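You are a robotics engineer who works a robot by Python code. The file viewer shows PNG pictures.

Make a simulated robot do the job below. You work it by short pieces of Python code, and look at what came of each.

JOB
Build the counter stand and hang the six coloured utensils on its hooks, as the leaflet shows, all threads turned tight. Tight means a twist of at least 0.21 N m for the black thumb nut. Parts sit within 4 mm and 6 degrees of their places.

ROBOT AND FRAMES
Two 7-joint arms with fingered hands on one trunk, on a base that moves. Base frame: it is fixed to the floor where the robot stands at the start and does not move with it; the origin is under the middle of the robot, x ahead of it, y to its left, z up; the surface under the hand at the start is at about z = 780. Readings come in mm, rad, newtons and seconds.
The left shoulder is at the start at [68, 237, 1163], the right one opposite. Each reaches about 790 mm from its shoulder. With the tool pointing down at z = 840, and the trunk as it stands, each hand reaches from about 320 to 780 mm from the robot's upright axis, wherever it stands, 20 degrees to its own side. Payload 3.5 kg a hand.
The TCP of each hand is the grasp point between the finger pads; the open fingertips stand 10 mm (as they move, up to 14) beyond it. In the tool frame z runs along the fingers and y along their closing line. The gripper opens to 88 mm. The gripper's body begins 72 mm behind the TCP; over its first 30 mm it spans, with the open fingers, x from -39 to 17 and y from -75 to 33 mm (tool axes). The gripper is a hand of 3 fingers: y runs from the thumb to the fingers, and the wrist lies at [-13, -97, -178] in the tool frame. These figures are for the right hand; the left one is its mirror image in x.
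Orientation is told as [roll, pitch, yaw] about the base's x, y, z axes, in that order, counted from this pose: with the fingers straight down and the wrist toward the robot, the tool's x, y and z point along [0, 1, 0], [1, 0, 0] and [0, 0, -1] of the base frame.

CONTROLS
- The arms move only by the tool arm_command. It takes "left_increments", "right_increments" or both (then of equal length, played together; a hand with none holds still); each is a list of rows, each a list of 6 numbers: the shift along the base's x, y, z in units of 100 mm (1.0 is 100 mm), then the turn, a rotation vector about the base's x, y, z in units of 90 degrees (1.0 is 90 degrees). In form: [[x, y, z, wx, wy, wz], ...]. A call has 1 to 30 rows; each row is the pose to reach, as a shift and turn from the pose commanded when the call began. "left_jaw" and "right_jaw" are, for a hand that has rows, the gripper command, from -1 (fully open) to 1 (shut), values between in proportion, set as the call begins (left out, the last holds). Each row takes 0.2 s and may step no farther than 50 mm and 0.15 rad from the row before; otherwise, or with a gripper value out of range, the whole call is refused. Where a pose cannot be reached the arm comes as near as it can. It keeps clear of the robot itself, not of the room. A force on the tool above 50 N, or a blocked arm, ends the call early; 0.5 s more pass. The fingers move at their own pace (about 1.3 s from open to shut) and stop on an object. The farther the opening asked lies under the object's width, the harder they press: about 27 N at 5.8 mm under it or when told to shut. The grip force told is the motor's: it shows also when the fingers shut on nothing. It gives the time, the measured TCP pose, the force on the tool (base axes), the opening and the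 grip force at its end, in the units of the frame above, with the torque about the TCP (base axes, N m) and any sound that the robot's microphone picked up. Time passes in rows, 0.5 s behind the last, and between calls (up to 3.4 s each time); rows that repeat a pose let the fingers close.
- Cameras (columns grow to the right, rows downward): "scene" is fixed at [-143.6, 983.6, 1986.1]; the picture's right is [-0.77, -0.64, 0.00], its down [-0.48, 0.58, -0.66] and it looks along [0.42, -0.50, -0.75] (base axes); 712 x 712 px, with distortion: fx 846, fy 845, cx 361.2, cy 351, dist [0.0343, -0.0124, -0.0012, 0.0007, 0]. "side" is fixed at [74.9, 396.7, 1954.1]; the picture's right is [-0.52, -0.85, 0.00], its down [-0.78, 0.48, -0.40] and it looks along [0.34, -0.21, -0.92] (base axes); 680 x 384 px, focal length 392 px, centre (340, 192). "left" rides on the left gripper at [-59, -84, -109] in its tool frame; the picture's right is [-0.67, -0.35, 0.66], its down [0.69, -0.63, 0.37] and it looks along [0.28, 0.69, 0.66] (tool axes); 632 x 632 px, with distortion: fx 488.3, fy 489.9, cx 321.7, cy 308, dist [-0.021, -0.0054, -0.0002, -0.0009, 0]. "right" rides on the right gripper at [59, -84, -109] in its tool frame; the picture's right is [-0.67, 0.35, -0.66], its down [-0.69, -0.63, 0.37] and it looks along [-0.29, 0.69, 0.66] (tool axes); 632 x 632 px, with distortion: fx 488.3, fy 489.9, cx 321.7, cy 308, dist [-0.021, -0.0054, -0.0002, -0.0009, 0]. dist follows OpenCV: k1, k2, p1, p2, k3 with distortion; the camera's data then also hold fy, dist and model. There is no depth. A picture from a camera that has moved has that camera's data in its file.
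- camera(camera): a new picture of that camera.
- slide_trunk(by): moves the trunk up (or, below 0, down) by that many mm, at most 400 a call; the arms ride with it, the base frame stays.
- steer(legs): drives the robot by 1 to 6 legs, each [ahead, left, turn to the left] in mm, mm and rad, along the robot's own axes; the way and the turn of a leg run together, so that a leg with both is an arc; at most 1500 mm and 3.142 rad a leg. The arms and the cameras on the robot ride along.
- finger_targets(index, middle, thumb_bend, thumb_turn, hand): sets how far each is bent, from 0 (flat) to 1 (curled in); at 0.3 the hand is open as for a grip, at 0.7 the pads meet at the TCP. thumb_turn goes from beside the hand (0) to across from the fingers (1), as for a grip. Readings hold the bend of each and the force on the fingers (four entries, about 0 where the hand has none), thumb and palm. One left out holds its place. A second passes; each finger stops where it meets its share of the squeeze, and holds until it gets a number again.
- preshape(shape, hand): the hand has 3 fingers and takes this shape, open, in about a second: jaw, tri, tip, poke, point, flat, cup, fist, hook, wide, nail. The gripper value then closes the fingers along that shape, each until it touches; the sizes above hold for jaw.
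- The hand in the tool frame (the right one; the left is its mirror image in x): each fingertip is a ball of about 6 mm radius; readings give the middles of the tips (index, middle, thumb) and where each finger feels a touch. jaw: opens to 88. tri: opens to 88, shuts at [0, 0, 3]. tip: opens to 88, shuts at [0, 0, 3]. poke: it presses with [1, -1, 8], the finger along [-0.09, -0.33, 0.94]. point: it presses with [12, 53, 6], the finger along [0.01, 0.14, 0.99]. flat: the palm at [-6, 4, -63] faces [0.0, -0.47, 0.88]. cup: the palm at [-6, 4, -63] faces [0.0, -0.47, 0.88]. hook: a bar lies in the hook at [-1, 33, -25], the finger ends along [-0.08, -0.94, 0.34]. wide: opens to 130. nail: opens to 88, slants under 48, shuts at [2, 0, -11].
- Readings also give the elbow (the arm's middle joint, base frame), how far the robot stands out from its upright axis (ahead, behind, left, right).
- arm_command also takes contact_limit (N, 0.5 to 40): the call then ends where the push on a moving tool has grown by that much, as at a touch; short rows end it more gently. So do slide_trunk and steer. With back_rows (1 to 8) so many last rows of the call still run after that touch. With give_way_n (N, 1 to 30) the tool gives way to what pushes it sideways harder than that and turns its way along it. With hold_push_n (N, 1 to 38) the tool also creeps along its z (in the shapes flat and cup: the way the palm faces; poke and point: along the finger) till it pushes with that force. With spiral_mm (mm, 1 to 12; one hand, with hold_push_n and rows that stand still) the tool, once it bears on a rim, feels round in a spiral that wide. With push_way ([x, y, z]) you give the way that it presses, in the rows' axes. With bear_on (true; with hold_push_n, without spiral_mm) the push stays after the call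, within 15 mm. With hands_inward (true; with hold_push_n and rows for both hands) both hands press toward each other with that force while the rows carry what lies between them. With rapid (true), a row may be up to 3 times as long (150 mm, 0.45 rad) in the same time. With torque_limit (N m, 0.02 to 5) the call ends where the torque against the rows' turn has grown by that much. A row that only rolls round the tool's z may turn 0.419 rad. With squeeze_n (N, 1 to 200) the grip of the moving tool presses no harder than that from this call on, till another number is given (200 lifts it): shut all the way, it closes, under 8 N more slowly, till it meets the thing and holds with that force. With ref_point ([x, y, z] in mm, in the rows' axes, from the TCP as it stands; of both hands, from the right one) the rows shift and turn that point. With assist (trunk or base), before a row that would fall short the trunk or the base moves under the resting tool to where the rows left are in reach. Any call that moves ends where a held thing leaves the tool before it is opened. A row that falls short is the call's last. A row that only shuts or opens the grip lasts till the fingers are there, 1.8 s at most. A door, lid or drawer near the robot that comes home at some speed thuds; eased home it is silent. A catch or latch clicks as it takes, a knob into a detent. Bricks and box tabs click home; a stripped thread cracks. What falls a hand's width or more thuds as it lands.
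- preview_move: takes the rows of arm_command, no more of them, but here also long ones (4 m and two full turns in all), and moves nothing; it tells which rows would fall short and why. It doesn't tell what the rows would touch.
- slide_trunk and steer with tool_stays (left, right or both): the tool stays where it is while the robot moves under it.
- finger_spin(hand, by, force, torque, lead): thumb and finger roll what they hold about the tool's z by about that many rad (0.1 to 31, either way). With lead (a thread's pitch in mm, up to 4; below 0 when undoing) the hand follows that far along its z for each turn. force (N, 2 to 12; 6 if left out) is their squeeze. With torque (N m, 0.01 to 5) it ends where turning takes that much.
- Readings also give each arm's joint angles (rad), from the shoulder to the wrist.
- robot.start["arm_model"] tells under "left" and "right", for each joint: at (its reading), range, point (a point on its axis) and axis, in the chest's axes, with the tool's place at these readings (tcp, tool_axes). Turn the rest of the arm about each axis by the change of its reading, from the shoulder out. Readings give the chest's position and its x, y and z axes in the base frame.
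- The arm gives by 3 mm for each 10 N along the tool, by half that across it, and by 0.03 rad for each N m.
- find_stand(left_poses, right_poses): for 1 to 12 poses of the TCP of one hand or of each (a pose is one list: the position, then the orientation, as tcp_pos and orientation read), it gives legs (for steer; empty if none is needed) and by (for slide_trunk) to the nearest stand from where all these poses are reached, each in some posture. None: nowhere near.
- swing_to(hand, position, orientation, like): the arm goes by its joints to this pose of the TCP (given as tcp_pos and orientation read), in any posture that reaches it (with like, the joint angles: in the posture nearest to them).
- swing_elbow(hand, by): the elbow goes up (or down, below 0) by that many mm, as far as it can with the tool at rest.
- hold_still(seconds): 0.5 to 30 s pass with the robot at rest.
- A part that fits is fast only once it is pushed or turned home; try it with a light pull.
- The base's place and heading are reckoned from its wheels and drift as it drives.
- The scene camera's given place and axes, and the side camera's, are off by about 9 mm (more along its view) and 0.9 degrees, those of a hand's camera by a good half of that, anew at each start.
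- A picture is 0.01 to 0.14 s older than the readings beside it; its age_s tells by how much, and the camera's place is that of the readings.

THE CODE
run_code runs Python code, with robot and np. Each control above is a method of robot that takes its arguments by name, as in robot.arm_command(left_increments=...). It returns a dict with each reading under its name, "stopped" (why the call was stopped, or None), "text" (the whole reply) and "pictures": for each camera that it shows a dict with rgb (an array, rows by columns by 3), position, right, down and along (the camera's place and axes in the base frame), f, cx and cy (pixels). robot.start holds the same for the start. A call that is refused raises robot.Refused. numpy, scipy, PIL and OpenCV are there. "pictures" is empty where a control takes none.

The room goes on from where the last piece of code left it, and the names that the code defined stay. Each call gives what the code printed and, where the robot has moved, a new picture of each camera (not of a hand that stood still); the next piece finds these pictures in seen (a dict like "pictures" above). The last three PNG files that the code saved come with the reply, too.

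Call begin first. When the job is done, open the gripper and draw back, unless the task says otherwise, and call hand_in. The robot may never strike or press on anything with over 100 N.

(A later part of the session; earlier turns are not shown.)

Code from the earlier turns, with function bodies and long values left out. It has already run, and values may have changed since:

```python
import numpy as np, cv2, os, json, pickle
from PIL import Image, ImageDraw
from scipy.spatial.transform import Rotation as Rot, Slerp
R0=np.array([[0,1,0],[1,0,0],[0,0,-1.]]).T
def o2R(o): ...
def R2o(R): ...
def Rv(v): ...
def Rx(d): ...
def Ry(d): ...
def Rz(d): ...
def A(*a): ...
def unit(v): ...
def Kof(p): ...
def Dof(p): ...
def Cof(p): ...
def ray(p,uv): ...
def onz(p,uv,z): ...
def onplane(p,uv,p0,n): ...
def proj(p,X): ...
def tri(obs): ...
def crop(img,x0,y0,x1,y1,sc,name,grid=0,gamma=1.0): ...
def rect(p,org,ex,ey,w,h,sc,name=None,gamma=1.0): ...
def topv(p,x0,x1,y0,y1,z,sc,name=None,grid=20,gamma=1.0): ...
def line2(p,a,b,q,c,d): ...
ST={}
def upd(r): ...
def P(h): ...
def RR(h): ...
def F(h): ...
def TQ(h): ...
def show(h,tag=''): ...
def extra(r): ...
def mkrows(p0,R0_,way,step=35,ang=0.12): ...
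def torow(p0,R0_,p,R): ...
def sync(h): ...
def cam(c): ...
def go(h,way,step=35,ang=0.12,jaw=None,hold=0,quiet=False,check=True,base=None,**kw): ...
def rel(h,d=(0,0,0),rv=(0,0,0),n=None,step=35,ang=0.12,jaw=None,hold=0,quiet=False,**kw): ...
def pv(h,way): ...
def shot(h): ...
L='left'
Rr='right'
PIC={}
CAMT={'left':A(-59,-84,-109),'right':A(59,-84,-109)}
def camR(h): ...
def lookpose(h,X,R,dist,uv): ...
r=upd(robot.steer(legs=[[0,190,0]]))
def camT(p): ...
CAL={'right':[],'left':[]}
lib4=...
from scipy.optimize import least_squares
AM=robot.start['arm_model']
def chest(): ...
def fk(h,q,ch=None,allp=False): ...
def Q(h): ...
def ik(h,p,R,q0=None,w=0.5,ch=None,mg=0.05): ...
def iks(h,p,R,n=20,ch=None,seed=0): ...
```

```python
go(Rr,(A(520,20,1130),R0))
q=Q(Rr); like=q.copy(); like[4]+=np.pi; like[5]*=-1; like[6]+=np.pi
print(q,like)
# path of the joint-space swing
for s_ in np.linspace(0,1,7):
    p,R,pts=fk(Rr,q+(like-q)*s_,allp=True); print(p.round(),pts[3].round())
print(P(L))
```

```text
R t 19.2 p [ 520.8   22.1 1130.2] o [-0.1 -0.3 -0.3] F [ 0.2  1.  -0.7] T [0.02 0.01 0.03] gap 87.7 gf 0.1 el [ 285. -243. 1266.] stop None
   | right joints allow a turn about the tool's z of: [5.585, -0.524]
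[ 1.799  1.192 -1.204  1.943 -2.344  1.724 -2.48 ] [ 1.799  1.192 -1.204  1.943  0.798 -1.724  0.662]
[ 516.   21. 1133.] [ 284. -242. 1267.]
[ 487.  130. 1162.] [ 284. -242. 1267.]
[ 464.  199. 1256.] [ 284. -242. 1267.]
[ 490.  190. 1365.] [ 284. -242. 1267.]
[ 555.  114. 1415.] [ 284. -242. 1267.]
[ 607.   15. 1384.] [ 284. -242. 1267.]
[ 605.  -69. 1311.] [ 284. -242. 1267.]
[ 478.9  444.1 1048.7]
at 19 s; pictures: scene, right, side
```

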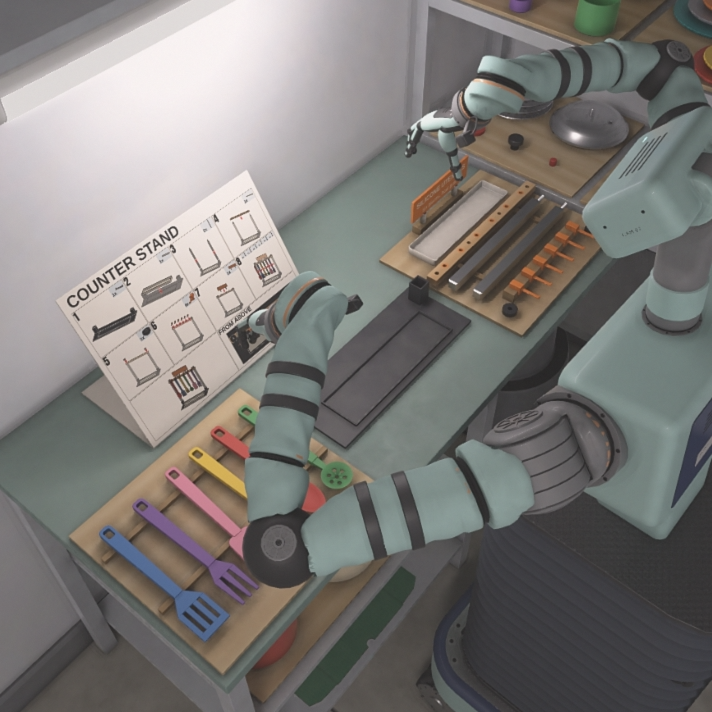

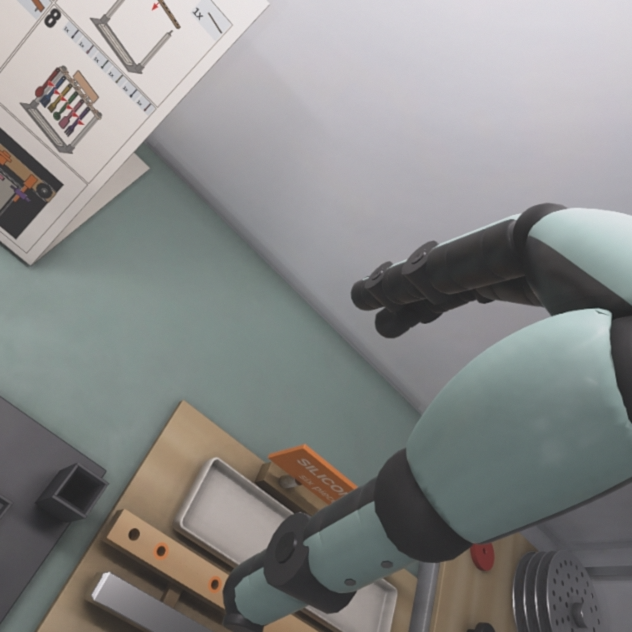

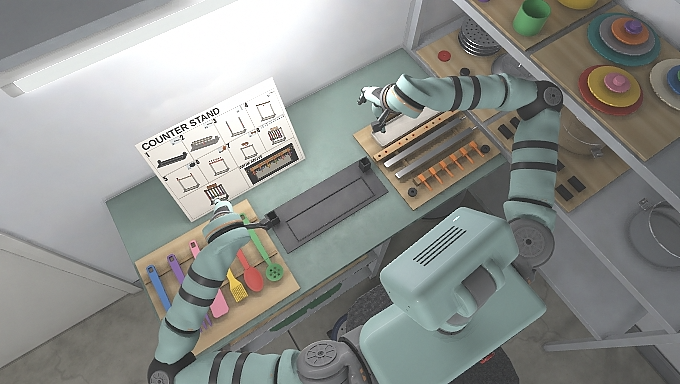

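```python
def listik(h,p,R,n=24,k=6):
    print(h,np.round(p),np.degrees(R2o(R)).round())
    out=iks(h,np.array(p,float),R,n)
    seen_=[]
    for m,q in out:
        if any(np.abs(q-s).max()<0.5 for s in seen_): continue
        seen_.append(q); print('   m %.2f'%m,q.round(2),fk(h,q,allp=True)[2][3].round())
        if len(seen_)>=k: break
listik(Rr,(520,20,1130),R0)
listik(Rr,(520,-220,830),R0)
listik(Rr,(400,-350,830),Rz(90)@R0)
listik(Rr,(520,-220,830),Rx(45)@R0)
listik(Rr,(540,10,1000),Rz(90)@Rx(-45)@R0)
listik(Rr,(540,10,1000),Rz(90)@Rx(-90)@R0)
listik(Rr,(540,340,1000),Rz(90)@Rx(-45)@R0)
```

```text
right [ 520   20 1130] [0. 0. 0.]
   m 0.60 [ 1.41  0.96 -0.64  1.91  1.89 -2.25  1.84] [ 320. -221. 1168.]
   m 0.59 [ 1.8   1.19 -1.22  1.92  1.85 -1.7   1.69] [ 285. -241. 1267.]
   m 0.59 [ 2.15  1.22 -1.68  1.93 -2.08  1.39 -2.32] [ 261. -229. 1328.]
   m 0.49 [ 1.77  1.18 -1.18  1.92 -2.35  1.73 -2.51] [ 287. -241. 1261.]
   m 0.05 [ 2.74  0.95 -2.52  1.91  2.02 -0.73  1.36] [ 211. -142. 1432.]
right [ 520 -220  830] [0. 0. 0.]
   m 0.83 [ 0.34  0.79 -0.01  1.68  1.1  -1.42  0.6 ] [ 143. -265.  952.]
   m 0.82 [ 0.47  1.21 -0.52  1.69  1.16 -1.02  0.84] [ 155. -325. 1053.]
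   m 0.68 [ 0.45  0.28  0.48  1.69  0.88 -1.78  0.25] [ 178. -140.  891.]
   m 0.47 [ 1.05  1.45 -1.4   1.71 -2.4   0.62 -2.33] [ 196. -328. 1156.]
   m 0.35 [ 1.64  1.38 -2.22  1.7   0.71 -0.36  1.62] [ 239. -297. 1219.]
   m 0.25 [ 0.55  1.28 -0.66  1.7  -2.47  0.93 -2.75] [ 161. -330. 1075.]
right [ 400 -350  830] [ 0.  0. 90.]
   m 0.94 [ 1.01  1.45 -1.53  0.97 -0.97  1.6   0.47] [ 190. -330. 1147.]
   m 0.48 [ 0.45  1.03  0.08  0.95  2.39 -2.33 -1.05] [ 162. -307. 1020.]
   m 0.24 [ 0.51  1.26 -0.43  0.95  2.62 -1.95 -1.32] [ 158. -330. 1072.]
   m 0.05 [ 1.37  1.4  -2.2   0.96 -2.81 -1.52 -1.94] [ 222. -314. 1176.]
   m 0.05 [ 1.23  0.54  1.94  0.97  0.81  2.81 -0.99] [ 322. -179. 1060.]
right [ 520 -220  830] [45.  0.  0.]
   m 1.03 [ 0.4   0.65  0.34  1.2   1.83 -1.53  0.27] [ 161. -238.  936.]
   m 0.90 [ 0.89  1.37 -1.39  1.22 -0.15  0.71  2.1 ] [ 194. -325. 1117.]
   m 0.71 [ 0.64  0.31  0.94  1.21  1.48 -2.06  0.32] [ 222. -151.  920.]
   m 0.66 [ 0.37  0.98 -0.17  1.2   2.21 -1.09  0.09] [ 146. -298.  995.]
   m 0.51 [ 1.19  0.22  1.89  1.22  0.64 -2.35 -0.12] [ 327.  -93. 1014.]
   m 0.40 [ 1.34  1.31 -2.16  1.22  0.5   0.83  1.65] [ 240. -302. 1162.]
right [ 540   10 1000] [-45.  -0.  90.]
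   m 0.51 [ 0.64  0.44  0.02  2.    1.5  -1.8  -0.69] [ 233. -163.  933.]
   m 0.51 [ 0.78  1.03 -0.47  2.01  1.51 -1.09 -0.64] [ 231. -282. 1050.]
   m 0.50 [ 0.94  1.2  -0.74  2.02 -2.09  0.84  2.08] [ 233. -300. 1107.]
   m 0.49 [ 1.14  1.31 -1.02  2.03  1.46 -0.65 -0.59] [ 236. -304. 1153.]
   m 0.09 [ 2.02  1.3  -2.15  2.03 -2.77  0.1  -2.75] [ 254. -261. 1288.]
   m 0.05 [ 0.94 -0.35  0.73  2.02  2.24  2.69  0.01] [255.  65. 959.]
right [ 540   10 1000] [-90.   0.  90.]
   m 0.41 [ 0.25  0.18  0.07  2.1   1.24 -0.95 -1.91] [ 118. -109.  863.]
   m 0.41 [ 0.34  0.79 -0.35  2.11  0.65 -0.37 -1.19] [ 141. -258.  945.]
   m 0.40 [ 0.44  0.98 -0.54  2.11  0.   -0.3  -0.43] [ 160. -290.  992.]
   m 0.39 [ 0.76  1.24 -0.99  2.13 -0.7  -0.51  0.6 ] [ 199. -314. 1079.]
   m 0.38 [ 1.12  1.32 -1.45  2.14  1.96  0.74 -2.57] [ 229. -308. 1139.]
   m 0.05 [ 0.51  1.07 -0.66  2.12  2.65  0.33  2.95] [ 171. -302. 1018.]
right [ 540  340 1000] [-45.  -0.  90.]
   m 0.79 [ 1.71  0.39 -1.42  1.54  1.   -0.89  0.3 ] [ 371.  -36. 1176.]
   m 0.55 [ 1.24  0.15 -0.82  1.52  0.91 -1.32 -0.12] [ 338.  -13. 1036.]
   m 0.33 [ 2.34  0.2  -2.23  1.53  0.38 -0.34  1.49] [ 310.   59. 1325.]
   m 0.27 [ 2.14  0.33 -1.96  1.53 -2.59  0.5  -2.55] [ 344.   12. 1286.]
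   m 0.08 [ 0.95 -0.32 -0.31  1.5   0.61 -1.57 -0.61] [252.  84. 968.]
   m 0.05 [ 0.95 -0.33 -0.3   1.5   2.81  1.58  1.59] [250.  86. 968.]
at 19 s; pictures: none, as the robot has not moved
```

```python
like=A(1.8,1.19,-1.22,1.92,1.85,-1.7,1.69); q=Q(Rr)
for s_ in np.linspace(0,1,7):
    p,R,pts=fk(Rr,q+(like-q)*s_,allp=True); print(p.round(),pts[3].round())
try:
    r=upd(robot.swing_to(hand=Rr,position=[520,20,1130],orientation=[0,0,0],like=list(like))); show(Rr); extra(r); print(Q(Rr))
except robot.Refused as e: print('refused',e)
```

```text
[ 516.   21. 1133.] [ 284. -242. 1267.]
[ 465.  143. 1164.] [ 284. -242. 1267.]
[ 455.  205. 1271.] [ 285. -242. 1267.]
[ 522.  179. 1348.] [ 285. -242. 1267.]
[ 596.  112. 1315.] [ 285. -242. 1267.]
[ 596.   55. 1213.] [ 285. -241. 1266.]
[ 521.   19. 1129.] [ 285. -241. 1266.]
 R t 23.2 p [ 520.6   19.9 1130.2] o [0.2 0.1 0. ] F [-0.7  0.7  0. ] T [0.   0.03 0.07] gap 87.6 gf 0.0 el [ 283. -243. 1270.] stop None
[ 1.777  1.194 -1.208  1.941  1.841 -1.7    1.698]
at 23 s; pictures: scene, side
```

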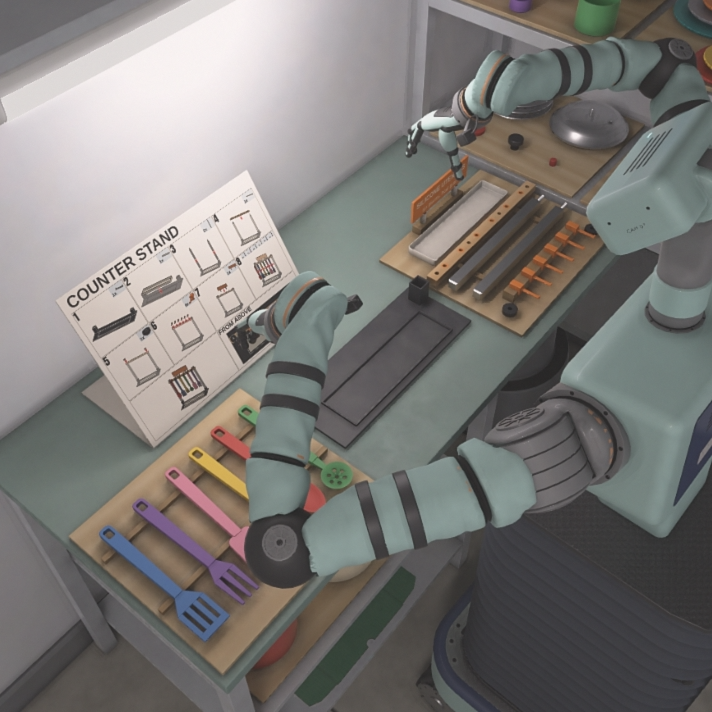

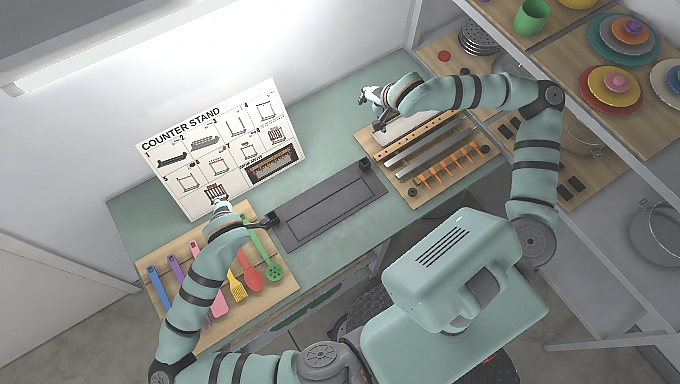

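```python
lib5=r'''
def shot(h):
    p=cam(h); p['R']=RR(h); p['hand']=h; p['q']=Q(h); p['chest']=chest(); p['read']=P(h)
    Rc=Cof(p)@CN[h].T; u,_,vt=np.linalg.svd(Rc); Rc=u@vt
    p['Rm']=Rv(Rot.from_matrix(Rc@p['R'].T).as_rotvec()/2)@p['R']
    p['tcp']=(P(h)+p['position']-p['Rm']@CAMT[h])/2
    p['pos0']=p['position'].copy(); p['C0']=Cof(p)
    fixcam(p)
    return p
HE={'left':np.zeros(6),'right':np.zeros(6)}
def fixcam(p,he=None):
    h=p['hand']; he=HE[h] if he is None else he
    C=p['Rm']@Rv(he[3:])@CN[h]
    p['position']=p['tcp']+p['Rm']@(CAMT[h]+he[:3])
    p['right'],p['down'],p['along']=C.T
    return p
'''
open('lib5.py','w').write(lib5); exec(lib5)
def orth(C): u,_,vt=np.linalg.svd(C); return u@vt
CN={L:orth(np.mean([camT(PIC['leaf%d'%i])[0] for i in range(4)]+[camR(L)[0]],axis=0))}
CN[Rr]=np.diag([-1,1,1])@CN[L]@np.diag([-1,1,1]); print(CN[Rr],camR(Rr)[0])
X=A(552,-150,812)
CAL={'right':[],'left':[]}
views=[(R0,330,(170,400)),(Ry(20)@R0,270,(190,330)),(Rz(40)@Ry(15)@R0,290,(200,300)),(Rz(80)@Ry(10)@R0,290,(170,330)),(Rz(45)@Ry(-10)@R0,300,(150,380)),(Rz(-30)@Ry(10)@R0,290,(200,280)),(Rx(20)@Ry(15)@R0,330,(260,170))]
for R,d,uv in views:
    p=lookpose(Rr,X,R,d,uv); print(p.round(),pv(Rr,(p,R)).split('\n')[0])
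```

```text
[[-0.67  -0.686 -0.285]
 [ 0.349 -0.629  0.695]
 [-0.656  0.366  0.661]] [[-0.671 -0.684 -0.286]
 [ 0.347 -0.631  0.694]
 [-0.655  0.366  0.661]]
[ 490. -146.  990.] every row is in reach
[ 528. -174.  938.] every row is in reach
[ 527. -209.  950.] every row is in reach
[ 573. -201.  954.] every row is in reach
[ 510. -217.  954.] every row is in reach
[ 467. -144.  941.] every row is in reach
[ 404. -249.  917.] every row is in reach
at 23 s; pictures: scene, side
```

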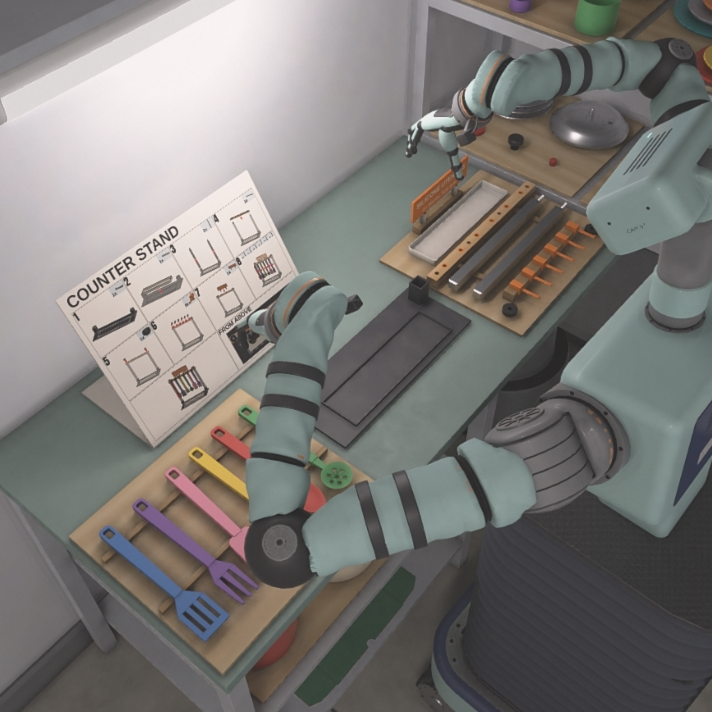

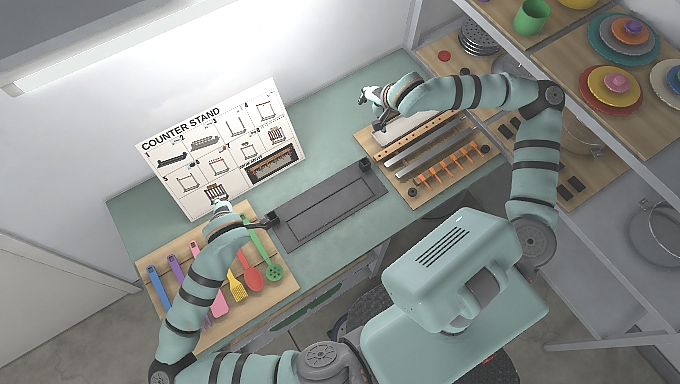

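```python
views[-1]=(Ry(15)@R0,340,(260,170))
for R,d,uv in views:
    p=lookpose(Rr,X,R,d,uv)
    go(Rr,(p,R),hold=2,quiet=True); show(Rr); CAL[Rr].append(shot(Rr))
def mosaic(ps,name,cols=3,sc=1):
    ims=[p['rgb'] if isinstance(p,dict) else np.array(p) for p in ps]
    while len(ims)%cols: ims.append(np.zeros_like(ims[0]))
    o=np.vstack([np.hstack(ims[i:i+cols]) for i in range(0,len(ims),cols)])
    if sc!=1: o=cv2.resize(o,None,fx=sc,fy=sc,interpolation=cv2.INTER_AREA)
    Image.fromarray(o).save(name)
mosaic(CAL[Rr][:4],'a.png',2); mosaic(CAL[Rr][4:],'b.png',2)
```

```text
R t 25.3 p [ 489.7 -145.5  990. ] o [-0.2 -0.2  0.2] F [-0.2 -0.5  0.1] T [-0.01 -0.02  0.  ] gap 87.6 gf 0.1 el [ 167. -334. 1223.] stop None
 R t 26.5 p [ 527.3 -175.3  937.9] o [ 0.  20.  -0.2] F [-0.5  0.2 -0.3] T [ 0.01  0.03 -0.03] gap 87.6 gf 0.1 el [ 234. -302. 1189.] stop None
 R t 28.2 p [ 528.4 -208.5  949.2] o [-0.1 15.  40.1] F [0.2 0.9 0.6] T [ 0.05  0.01 -0.02] gap 87.6 gf 0.0 el [ 218. -313. 1182.] stop None
 R t 29.9 p [ 574.8 -201.   954.3] o [ 0.1 10.  79.7] F [ 0.3 -0.1  1.1] T [ 0.   -0.02  0.  ] gap 87.6 gf 0.1 el [ 285. -260. 1149.] stop None
 R t 31.9 p [ 507.7 -216.8  954.3] o [-0.1 -9.7 45.2] F [-0.6  0.2 -0.3] T [-0.01 -0.03 -0.01] gap 87.6 gf 0.0 el [ 144. -346. 1178.] stop None
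 R t 34.8 p [ 468.7 -143.6  940.5] o [  0.    9.6 -30. ] F [-0.2 -0.3  0.5] T [ 0.04 -0.02  0.  ] gap 87.6 gf 0.0 el [ 203. -322. 1188.] stop None
 R t 36.7 p [ 398.3 -207.5  953.6] o [-0.2 15.2 -0.1] F [0.7 0.3 0.7] T [ 0.02 -0.03 -0.01] gap 87.6 gf 0.0 el [ 111. -342. 1249.] stop None
at 37 s; pictures: scene, right, side, a.png, b.png
```

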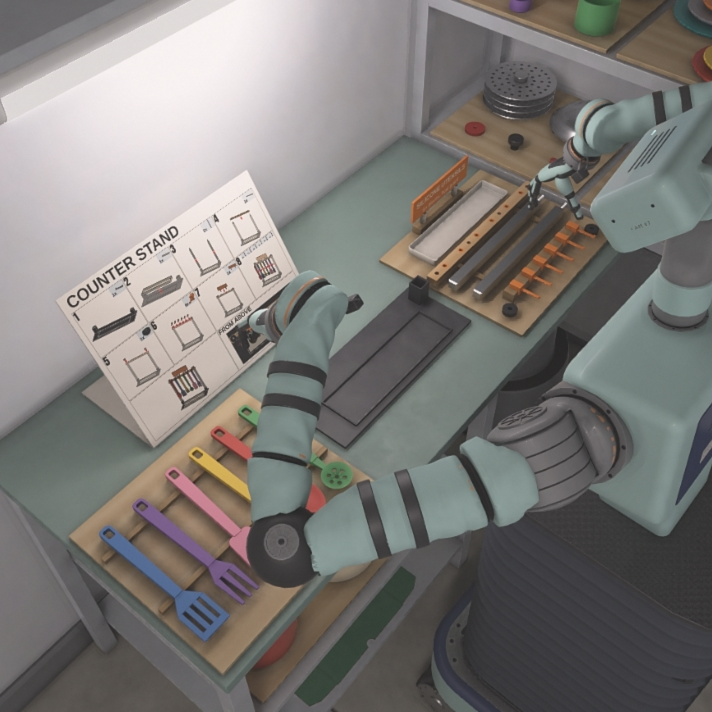

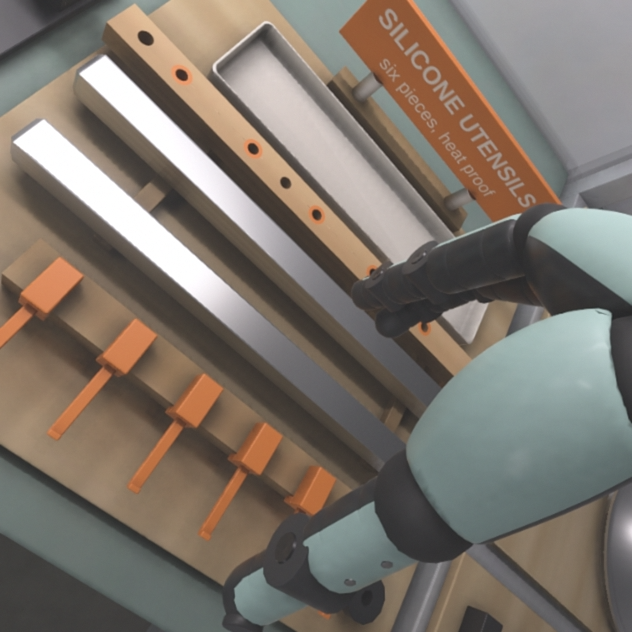

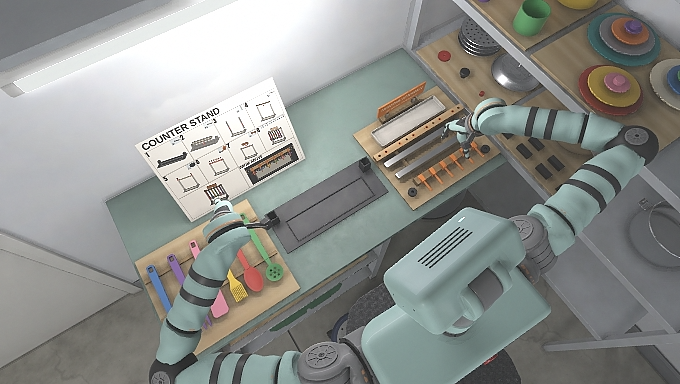

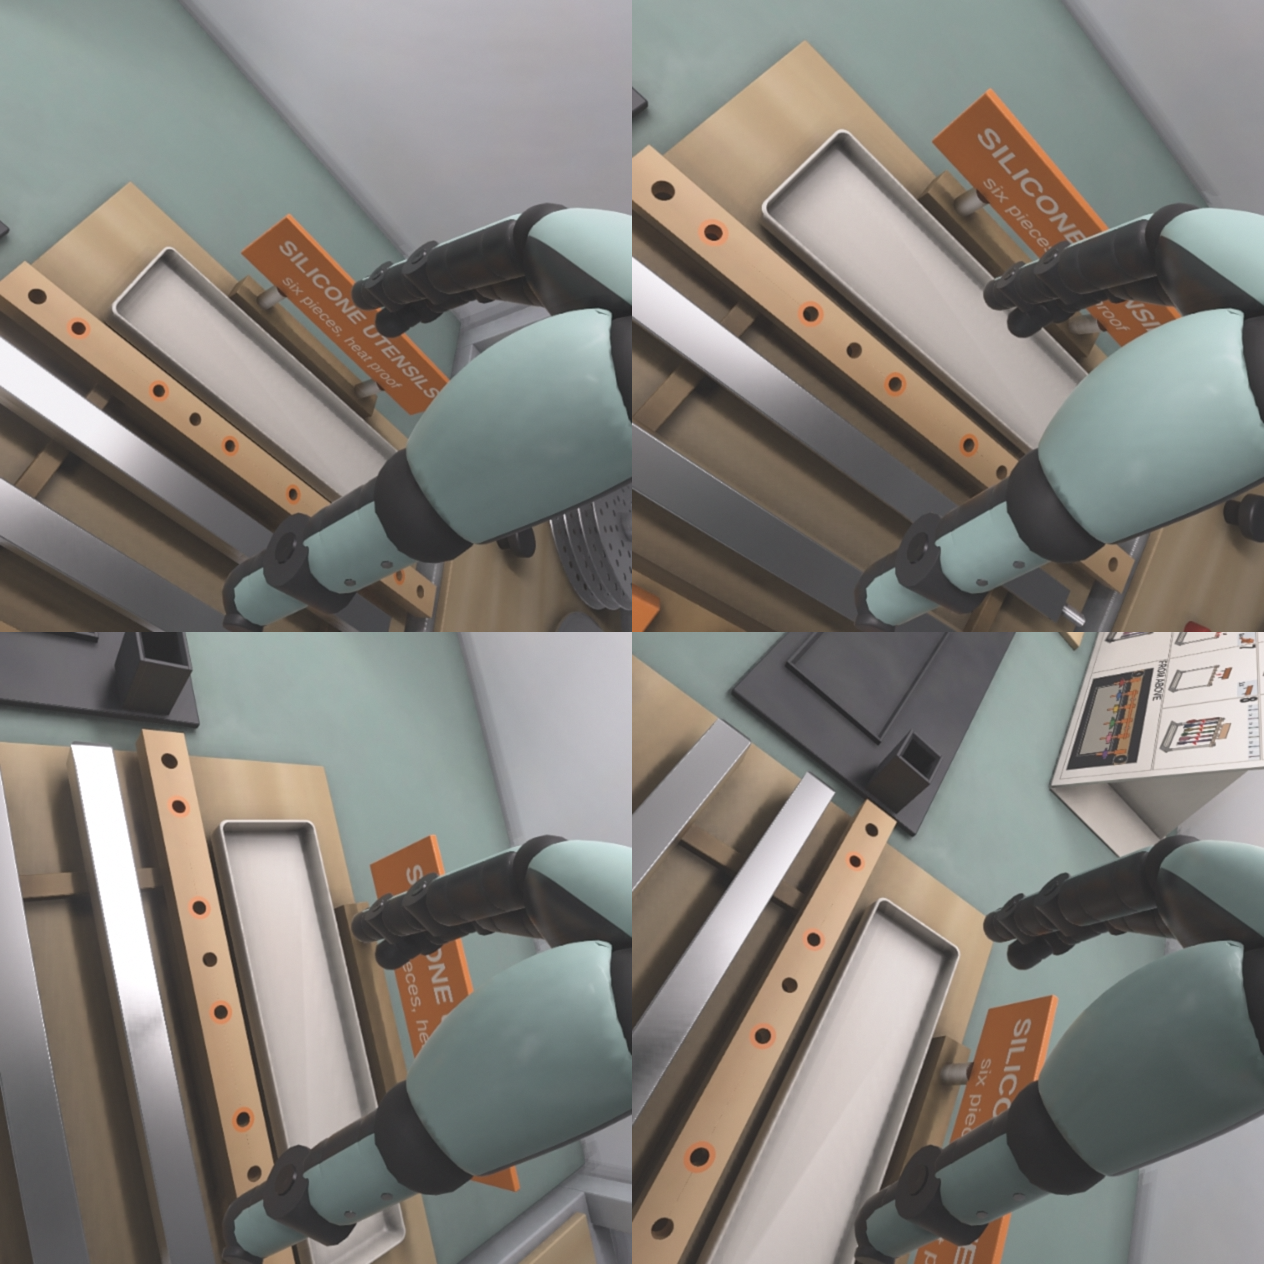

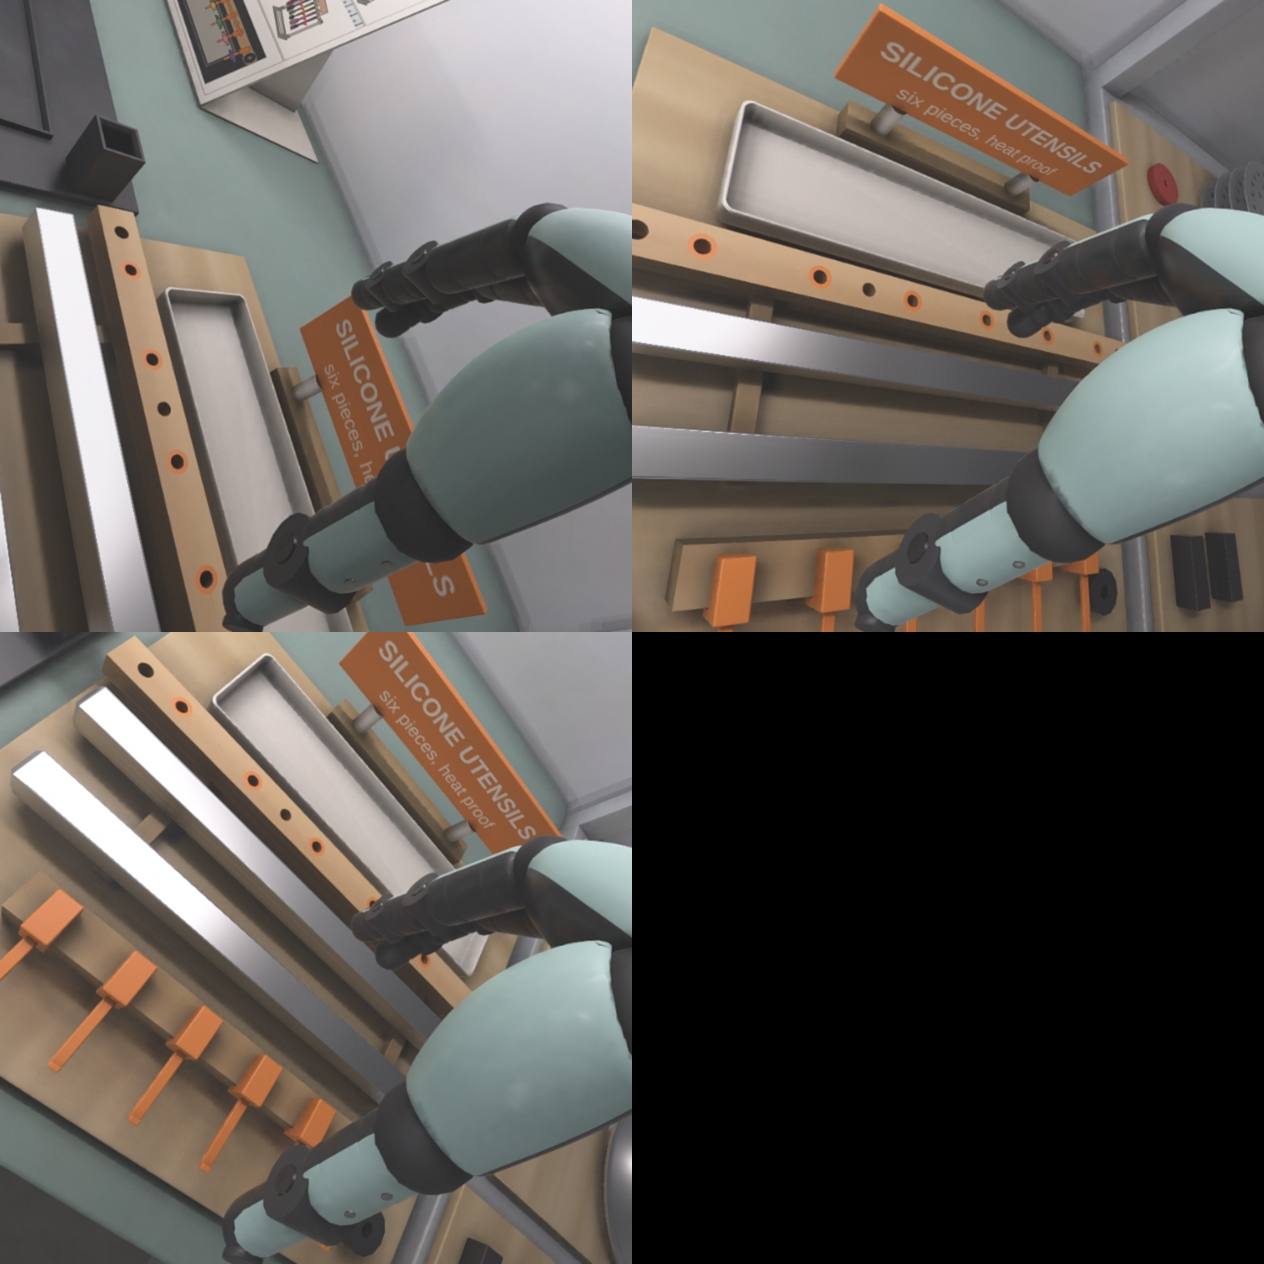

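```python
def darkblob(p,uv,r=13):
    g=p['rgb'][...,0].astype(float); u,v=int(round(uv[0])),int(round(uv[1]))
    x0,y0=max(0,u-r),max(0,v-r)
    w=g[y0:v+r+1,x0:u+r+1]
    lo=w[max(0,v-y0-3):v-y0+4,max(0,u-x0-3):u-x0+4].min(); hi=np.percentile(w,70)
    th=lo+0.62*(hi-lo)
    n,lab=cv2.connectedComponents((w<th).astype(np.uint8))
    l=lab[v-y0,u-x0]
    if l==0: return np.array(uv,float),0
    yy,xx=np.nonzero(lab==l)
    return A(xx.mean()+x0,yy.mean()+y0),len(xx)
obs0=[{0:(37,296),1:(78,328),2:(159,390),3:(195,419),4:(230,445),5:(293,494),9:(420,591)},
 {0:(30,190),1:(81,232),2:(178,313),3:(222,350),4:(263,383),5:(336,445),6:(370,472),9:(481,564)},
 {0:(169,129),1:(179,174),2:(199,275),3:(209,327),4:(221,380),5:(243,487),6:(254,541)},
 {0:(239,197),1:(223,229),2:(181,307),3:(158,353),4:(131,404),5:(68,524),6:(30,596)},
 {0:(121,232),1:(131,270),2:(152,359),3:(164,409),4:(177,461),5:(206,579)},
 {1:(70,246),2:(188,276),3:(237,289),4:(280,300),5:(355,320),7:(415,336),8:(466,348)},
 {0:(146,38),1:(182,75),2:(253,148),3:(286,182),4:(317,214)}]
OB=[]
for i,o in enumerate(obs0):
    for k,uv in o.items():
        c,n=darkblob(CAL[Rr][i],uv)
        if n==0 or np.linalg.norm(c-uv)>2.5: print('odd',i,k,uv,c,n); c=A(*uv)
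        OB.append((i,k,c))
def bundle(pics,OB,he0=None,sp=0.6,sr=0.0015,fixpts=None):
    from collections import Counter
    cnt=Counter(k for i,k,c in OB)
    OB=[o for o in OB if cnt[o[1]]>=2 or (fixpts and o[1] in fixpts)]
    ks=sorted(set(k for i,k,c in OB),key=str); fixpts=fixpts or {}
    X0=np.array([fixpts[k] if k in fixpts else tri([(pics[i],c) for i,kk,c in OB if kk==k])[0] for k in ks])
    n=len(pics); ki={k:j for j,k in enumerate(ks)}
    def cams(x):
        out=[]
        for i,p in enumerate(pics):
            q=dict(p); d=x[6+6*i:12+6*i]; q['tcp']=p['tcp']+d[:3]; q['Rm']=Rv(d[3:]/300)@p['Rm']
            out.append(fixcam(q,np.r_[x[:3],x[3:6]/300]))
        return out
    def f(x):
        cs=cams(x); Xs=x[6+6*n:].reshape(-1,3); r=[]
        for i in range(n):
            o=[(ki[k],c) for ii,k,c in OB if ii==i]
            if o: r+=list(((proj(cs[i],Xs[[a for a,b in o]])-np.array([b for a,b in o]))/0.5).ravel())
        d=x[6:6+6*n].reshape(-1,6)
        pr=[(Xs[ki[k]]-fixpts[k])/0.3 for k in ks if k in fixpts]
        return np.r_[r,(d[:,:3]/sp).ravel(),(d[:,3:]/300/sr).ravel(),x[:3]/4,x[3:6]/300/0.007,np.ravel(pr)]
    s=least_squares(f,np.r_[np.zeros(6+6*n),X0.ravel()],loss='soft_l1',f_scale=2)
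    cov=np.linalg.inv(s.jac.T@s.jac); sd=np.sqrt(np.diag(cov))
    print('rms px',np.sqrt(np.mean(s.fun[:2*len(OB)]**2))*0.5,'he',s.x[:3],np.degrees(s.x[3:6]/300),'sd',sd[:3],np.degrees(sd[3:6]/300))
    print('pose corr',s.x[6:6+6*n].reshape(-1,6).round(1).tolist())
    return np.r_[s.x[:3],s.x[3:6]/300],dict(zip(ks,s.x[6+6*n:].reshape(-1,3))),cams(s.x)
he,HX,cs=bundle(CAL[Rr],OB)
for k in HX: print(k,HX[k],np.linalg.norm(HX[k]-HX[0]))
```

```text
odd 1 6 (370, 472) [373.712 476.335] 313
rms px 0.09763812621474101 he [3.231 5.39  9.94 ] [ 0.062 -0.484  0.165] sd [1.174 1.162 1.784] [0.196 0.22  0.235]
pose corr [[0.1, 0.1, 0.4, -0.0, -0.1, 0.0], [-0.2, 0.3, 0.1, 0.1, 0.1, -0.1], [-0.3, -0.3, -0.3, -0.2, 0.1, 0.2], [-0.1, 0.3, -0.0, 0.1, 0.0, 0.1], [0.3, -0.2, 0.2, 0.1, -0.1, -0.3], [0.3, 0.1, -0.0, 0.0, -0.1, 0.1], [-0.1, -0.2, -0.3, -0.1, 0.1, -0.0]]
0 [546.111 -53.018 812.484] 0.0
1 [547.388 -80.083 812.744] 27.096679633900916
2 [ 549.988 -138.181  812.793] 85.25205974259644
3 [ 551.283 -167.182  812.574] 114.28147665616581
4 [ 552.7   -196.264  812.71 ] 143.3975580496476
5 [ 555.328 -254.392  812.691] 201.58550243746825
6 [ 556.609 -283.432  812.712] 230.6534495790942
9 [ 561.349 -396.023  813.522] 343.34557476672774
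at 37 s; pictures: none, as the robot has not moved
```

```python
def overlay(p,pts,name,box=None,sc=3,rad=None,lines=None,gamma=1.0,grid=0):
    box=box or (0,0,p['rgb'].shape[1],p['rgb'].shape[0])
    box=(max(0,int(box[0])),max(0,int(box[1])),int(box[2]),int(box[3]))
    im=crop(p,*box,sc,None,gamma=gamma,grid=grid); d=ImageDraw.Draw(im)
    T=lambda uv:((uv[0]-box[0]+.5)*sc,(uv[1]-box[1]+.5)*sc)
    for X in pts:
        u,v=T(proj(p,X)); d.line([u-4,v,u+4,v],fill=(0,255,0)); d.line([u,v-4,u,v+4],fill=(0,255,0))
        if rad:
            w=unit(X-p['position']); a=unit(np.cross(w,[0.1,0.2,1])); b=np.cross(w,a)
            d.line([T(proj(p,X+rad*(np.cos(t)*a+np.sin(t)*b))) for t in np.linspace(0,2*np.pi,30)],fill=(255,0,0))
    for l in lines or []:
        l=np.array(l,float); pts_=np.vstack([np.linspace(l[i],l[i+1],6) for i in range(len(l)-1)])
        d.line([T(uv) for uv in proj(p,pts_)],fill=(0,255,0))
    if name: im.save(name)
    return im
p=dict(CAL[Rr][0])
tips=lambda p,h:[p['tcp']+p['Rm']@A(*t) for t in ST[h+'_fingertips']]
a=overlay(fixcam(dict(p),np.zeros(6)),tips(p,Rr),None,(200,260,460,632),2.5,6,gamma=0.6)
b=overlay(fixcam(dict(p),he),tips(p,Rr),None,(200,260,460,632),2.5,6,gamma=0.6)
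mosaic([a,b],'a.png',2)
```

```text
at 37 s; pictures: a.png
```

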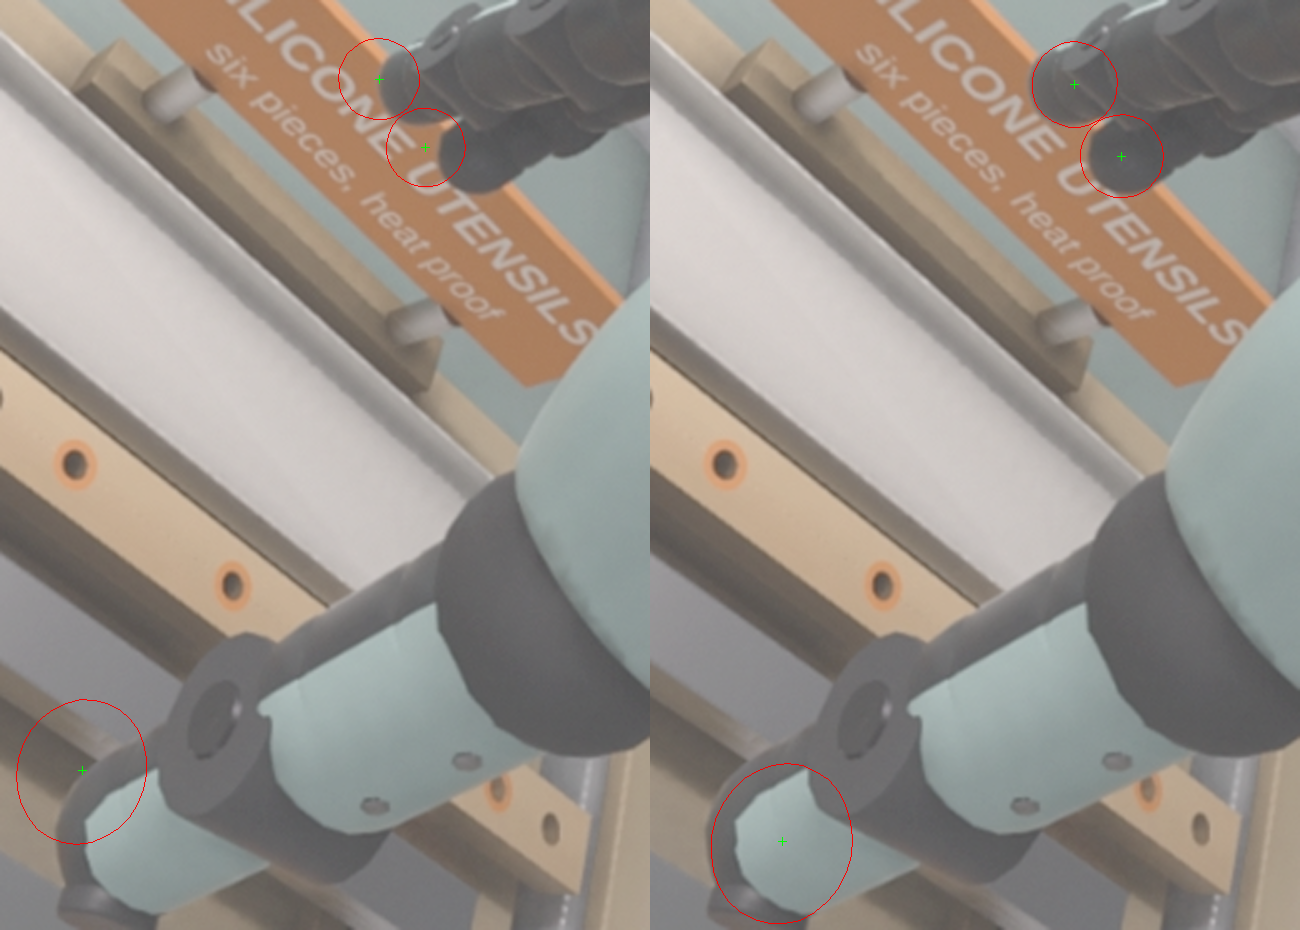

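```python
HE[Rr]=he; CALR=cs
def lookpose(h,X,R,dist,uv):
    Ct=Rv(HE[h][3:])@CN[h]; ct=CAMT[h]+HE[h][:3]
    d=R@Ct@unit([(uv[0]-321.7)/488.3,(uv[1]-308)/489.9,1])
    return np.array(X,float)-d*dist-R@ct
go(L,(A(450,560,1060),R0),quiet=True)
BP=[]
for X,R,d,uv in [(A(520,40,800),Ry(20)@R0,250,(180,300)),(A(520,40,800),Rz(70)@Ry(20)@R0,250,(190,290)),(A(490,180,790),Rz(40)@Ry(20)@R0,400,(200,310)),(A(520,310,800),Rz(70)@Ry(15)@R0,270,(190,290)),(A(520,310,800),Rz(20)@Ry(15)@R0,270,(190,290))]:
    p=lookpose(Rr,X,R,d,uv)
    go(Rr,(p,R),hold=2,quiet=True); show(Rr); BP.append(shot(Rr))
mosaic(BP[:2]+BP[3:],'a.png',2); mosaic(BP[2:3],'b.png',1)
```

```text
R t 40.1 p [493.8  -0.7 918.6] o [ 0.3 20.  -0.1] F [-0.3  0.5 -0.1] T [-0.02  0.    0.01] gap 87.6 gf 0.1 el [ 293. -247. 1149.] stop None
 R t 42.8 p [545.   -6.2 917.6] o [-0.1 20.1 70. ] F [-0.5 -0.1  0.7] T [-0.02 -0.01 -0.01] gap 87.6 gf 0.0 el [ 316. -215. 1119.] stop None
 R t 44.9 p [ 442.   125.1 1051.5] o [-0.2 20.2 40. ] F [-0.5  0.1  0.5] T [-0.02 -0.01 -0.03] gap 87.6 gf 0.1 el [ 339. -178. 1229.] stop None
 R t 47.6 p [540.9 245.9 932.8] o [ 0.1 14.9 70. ] F [1.2 0.3 0.9] T [-0.03  0.   -0.03] gap 87.6 gf 0.1 el [ 364.  -34. 1123.] stop None
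 R t 50.3 p [486.6 258.3 935. ] o [-0.2 15.  19.9] F [ 0.8  0.9 -0.1] T [0.05 0.01 0.02] gap 87.6 gf 0.0 el [ 370.  -50. 1156.] stop None
at 50 s; pictures: scene, right, left, side, a.png, b.png
```

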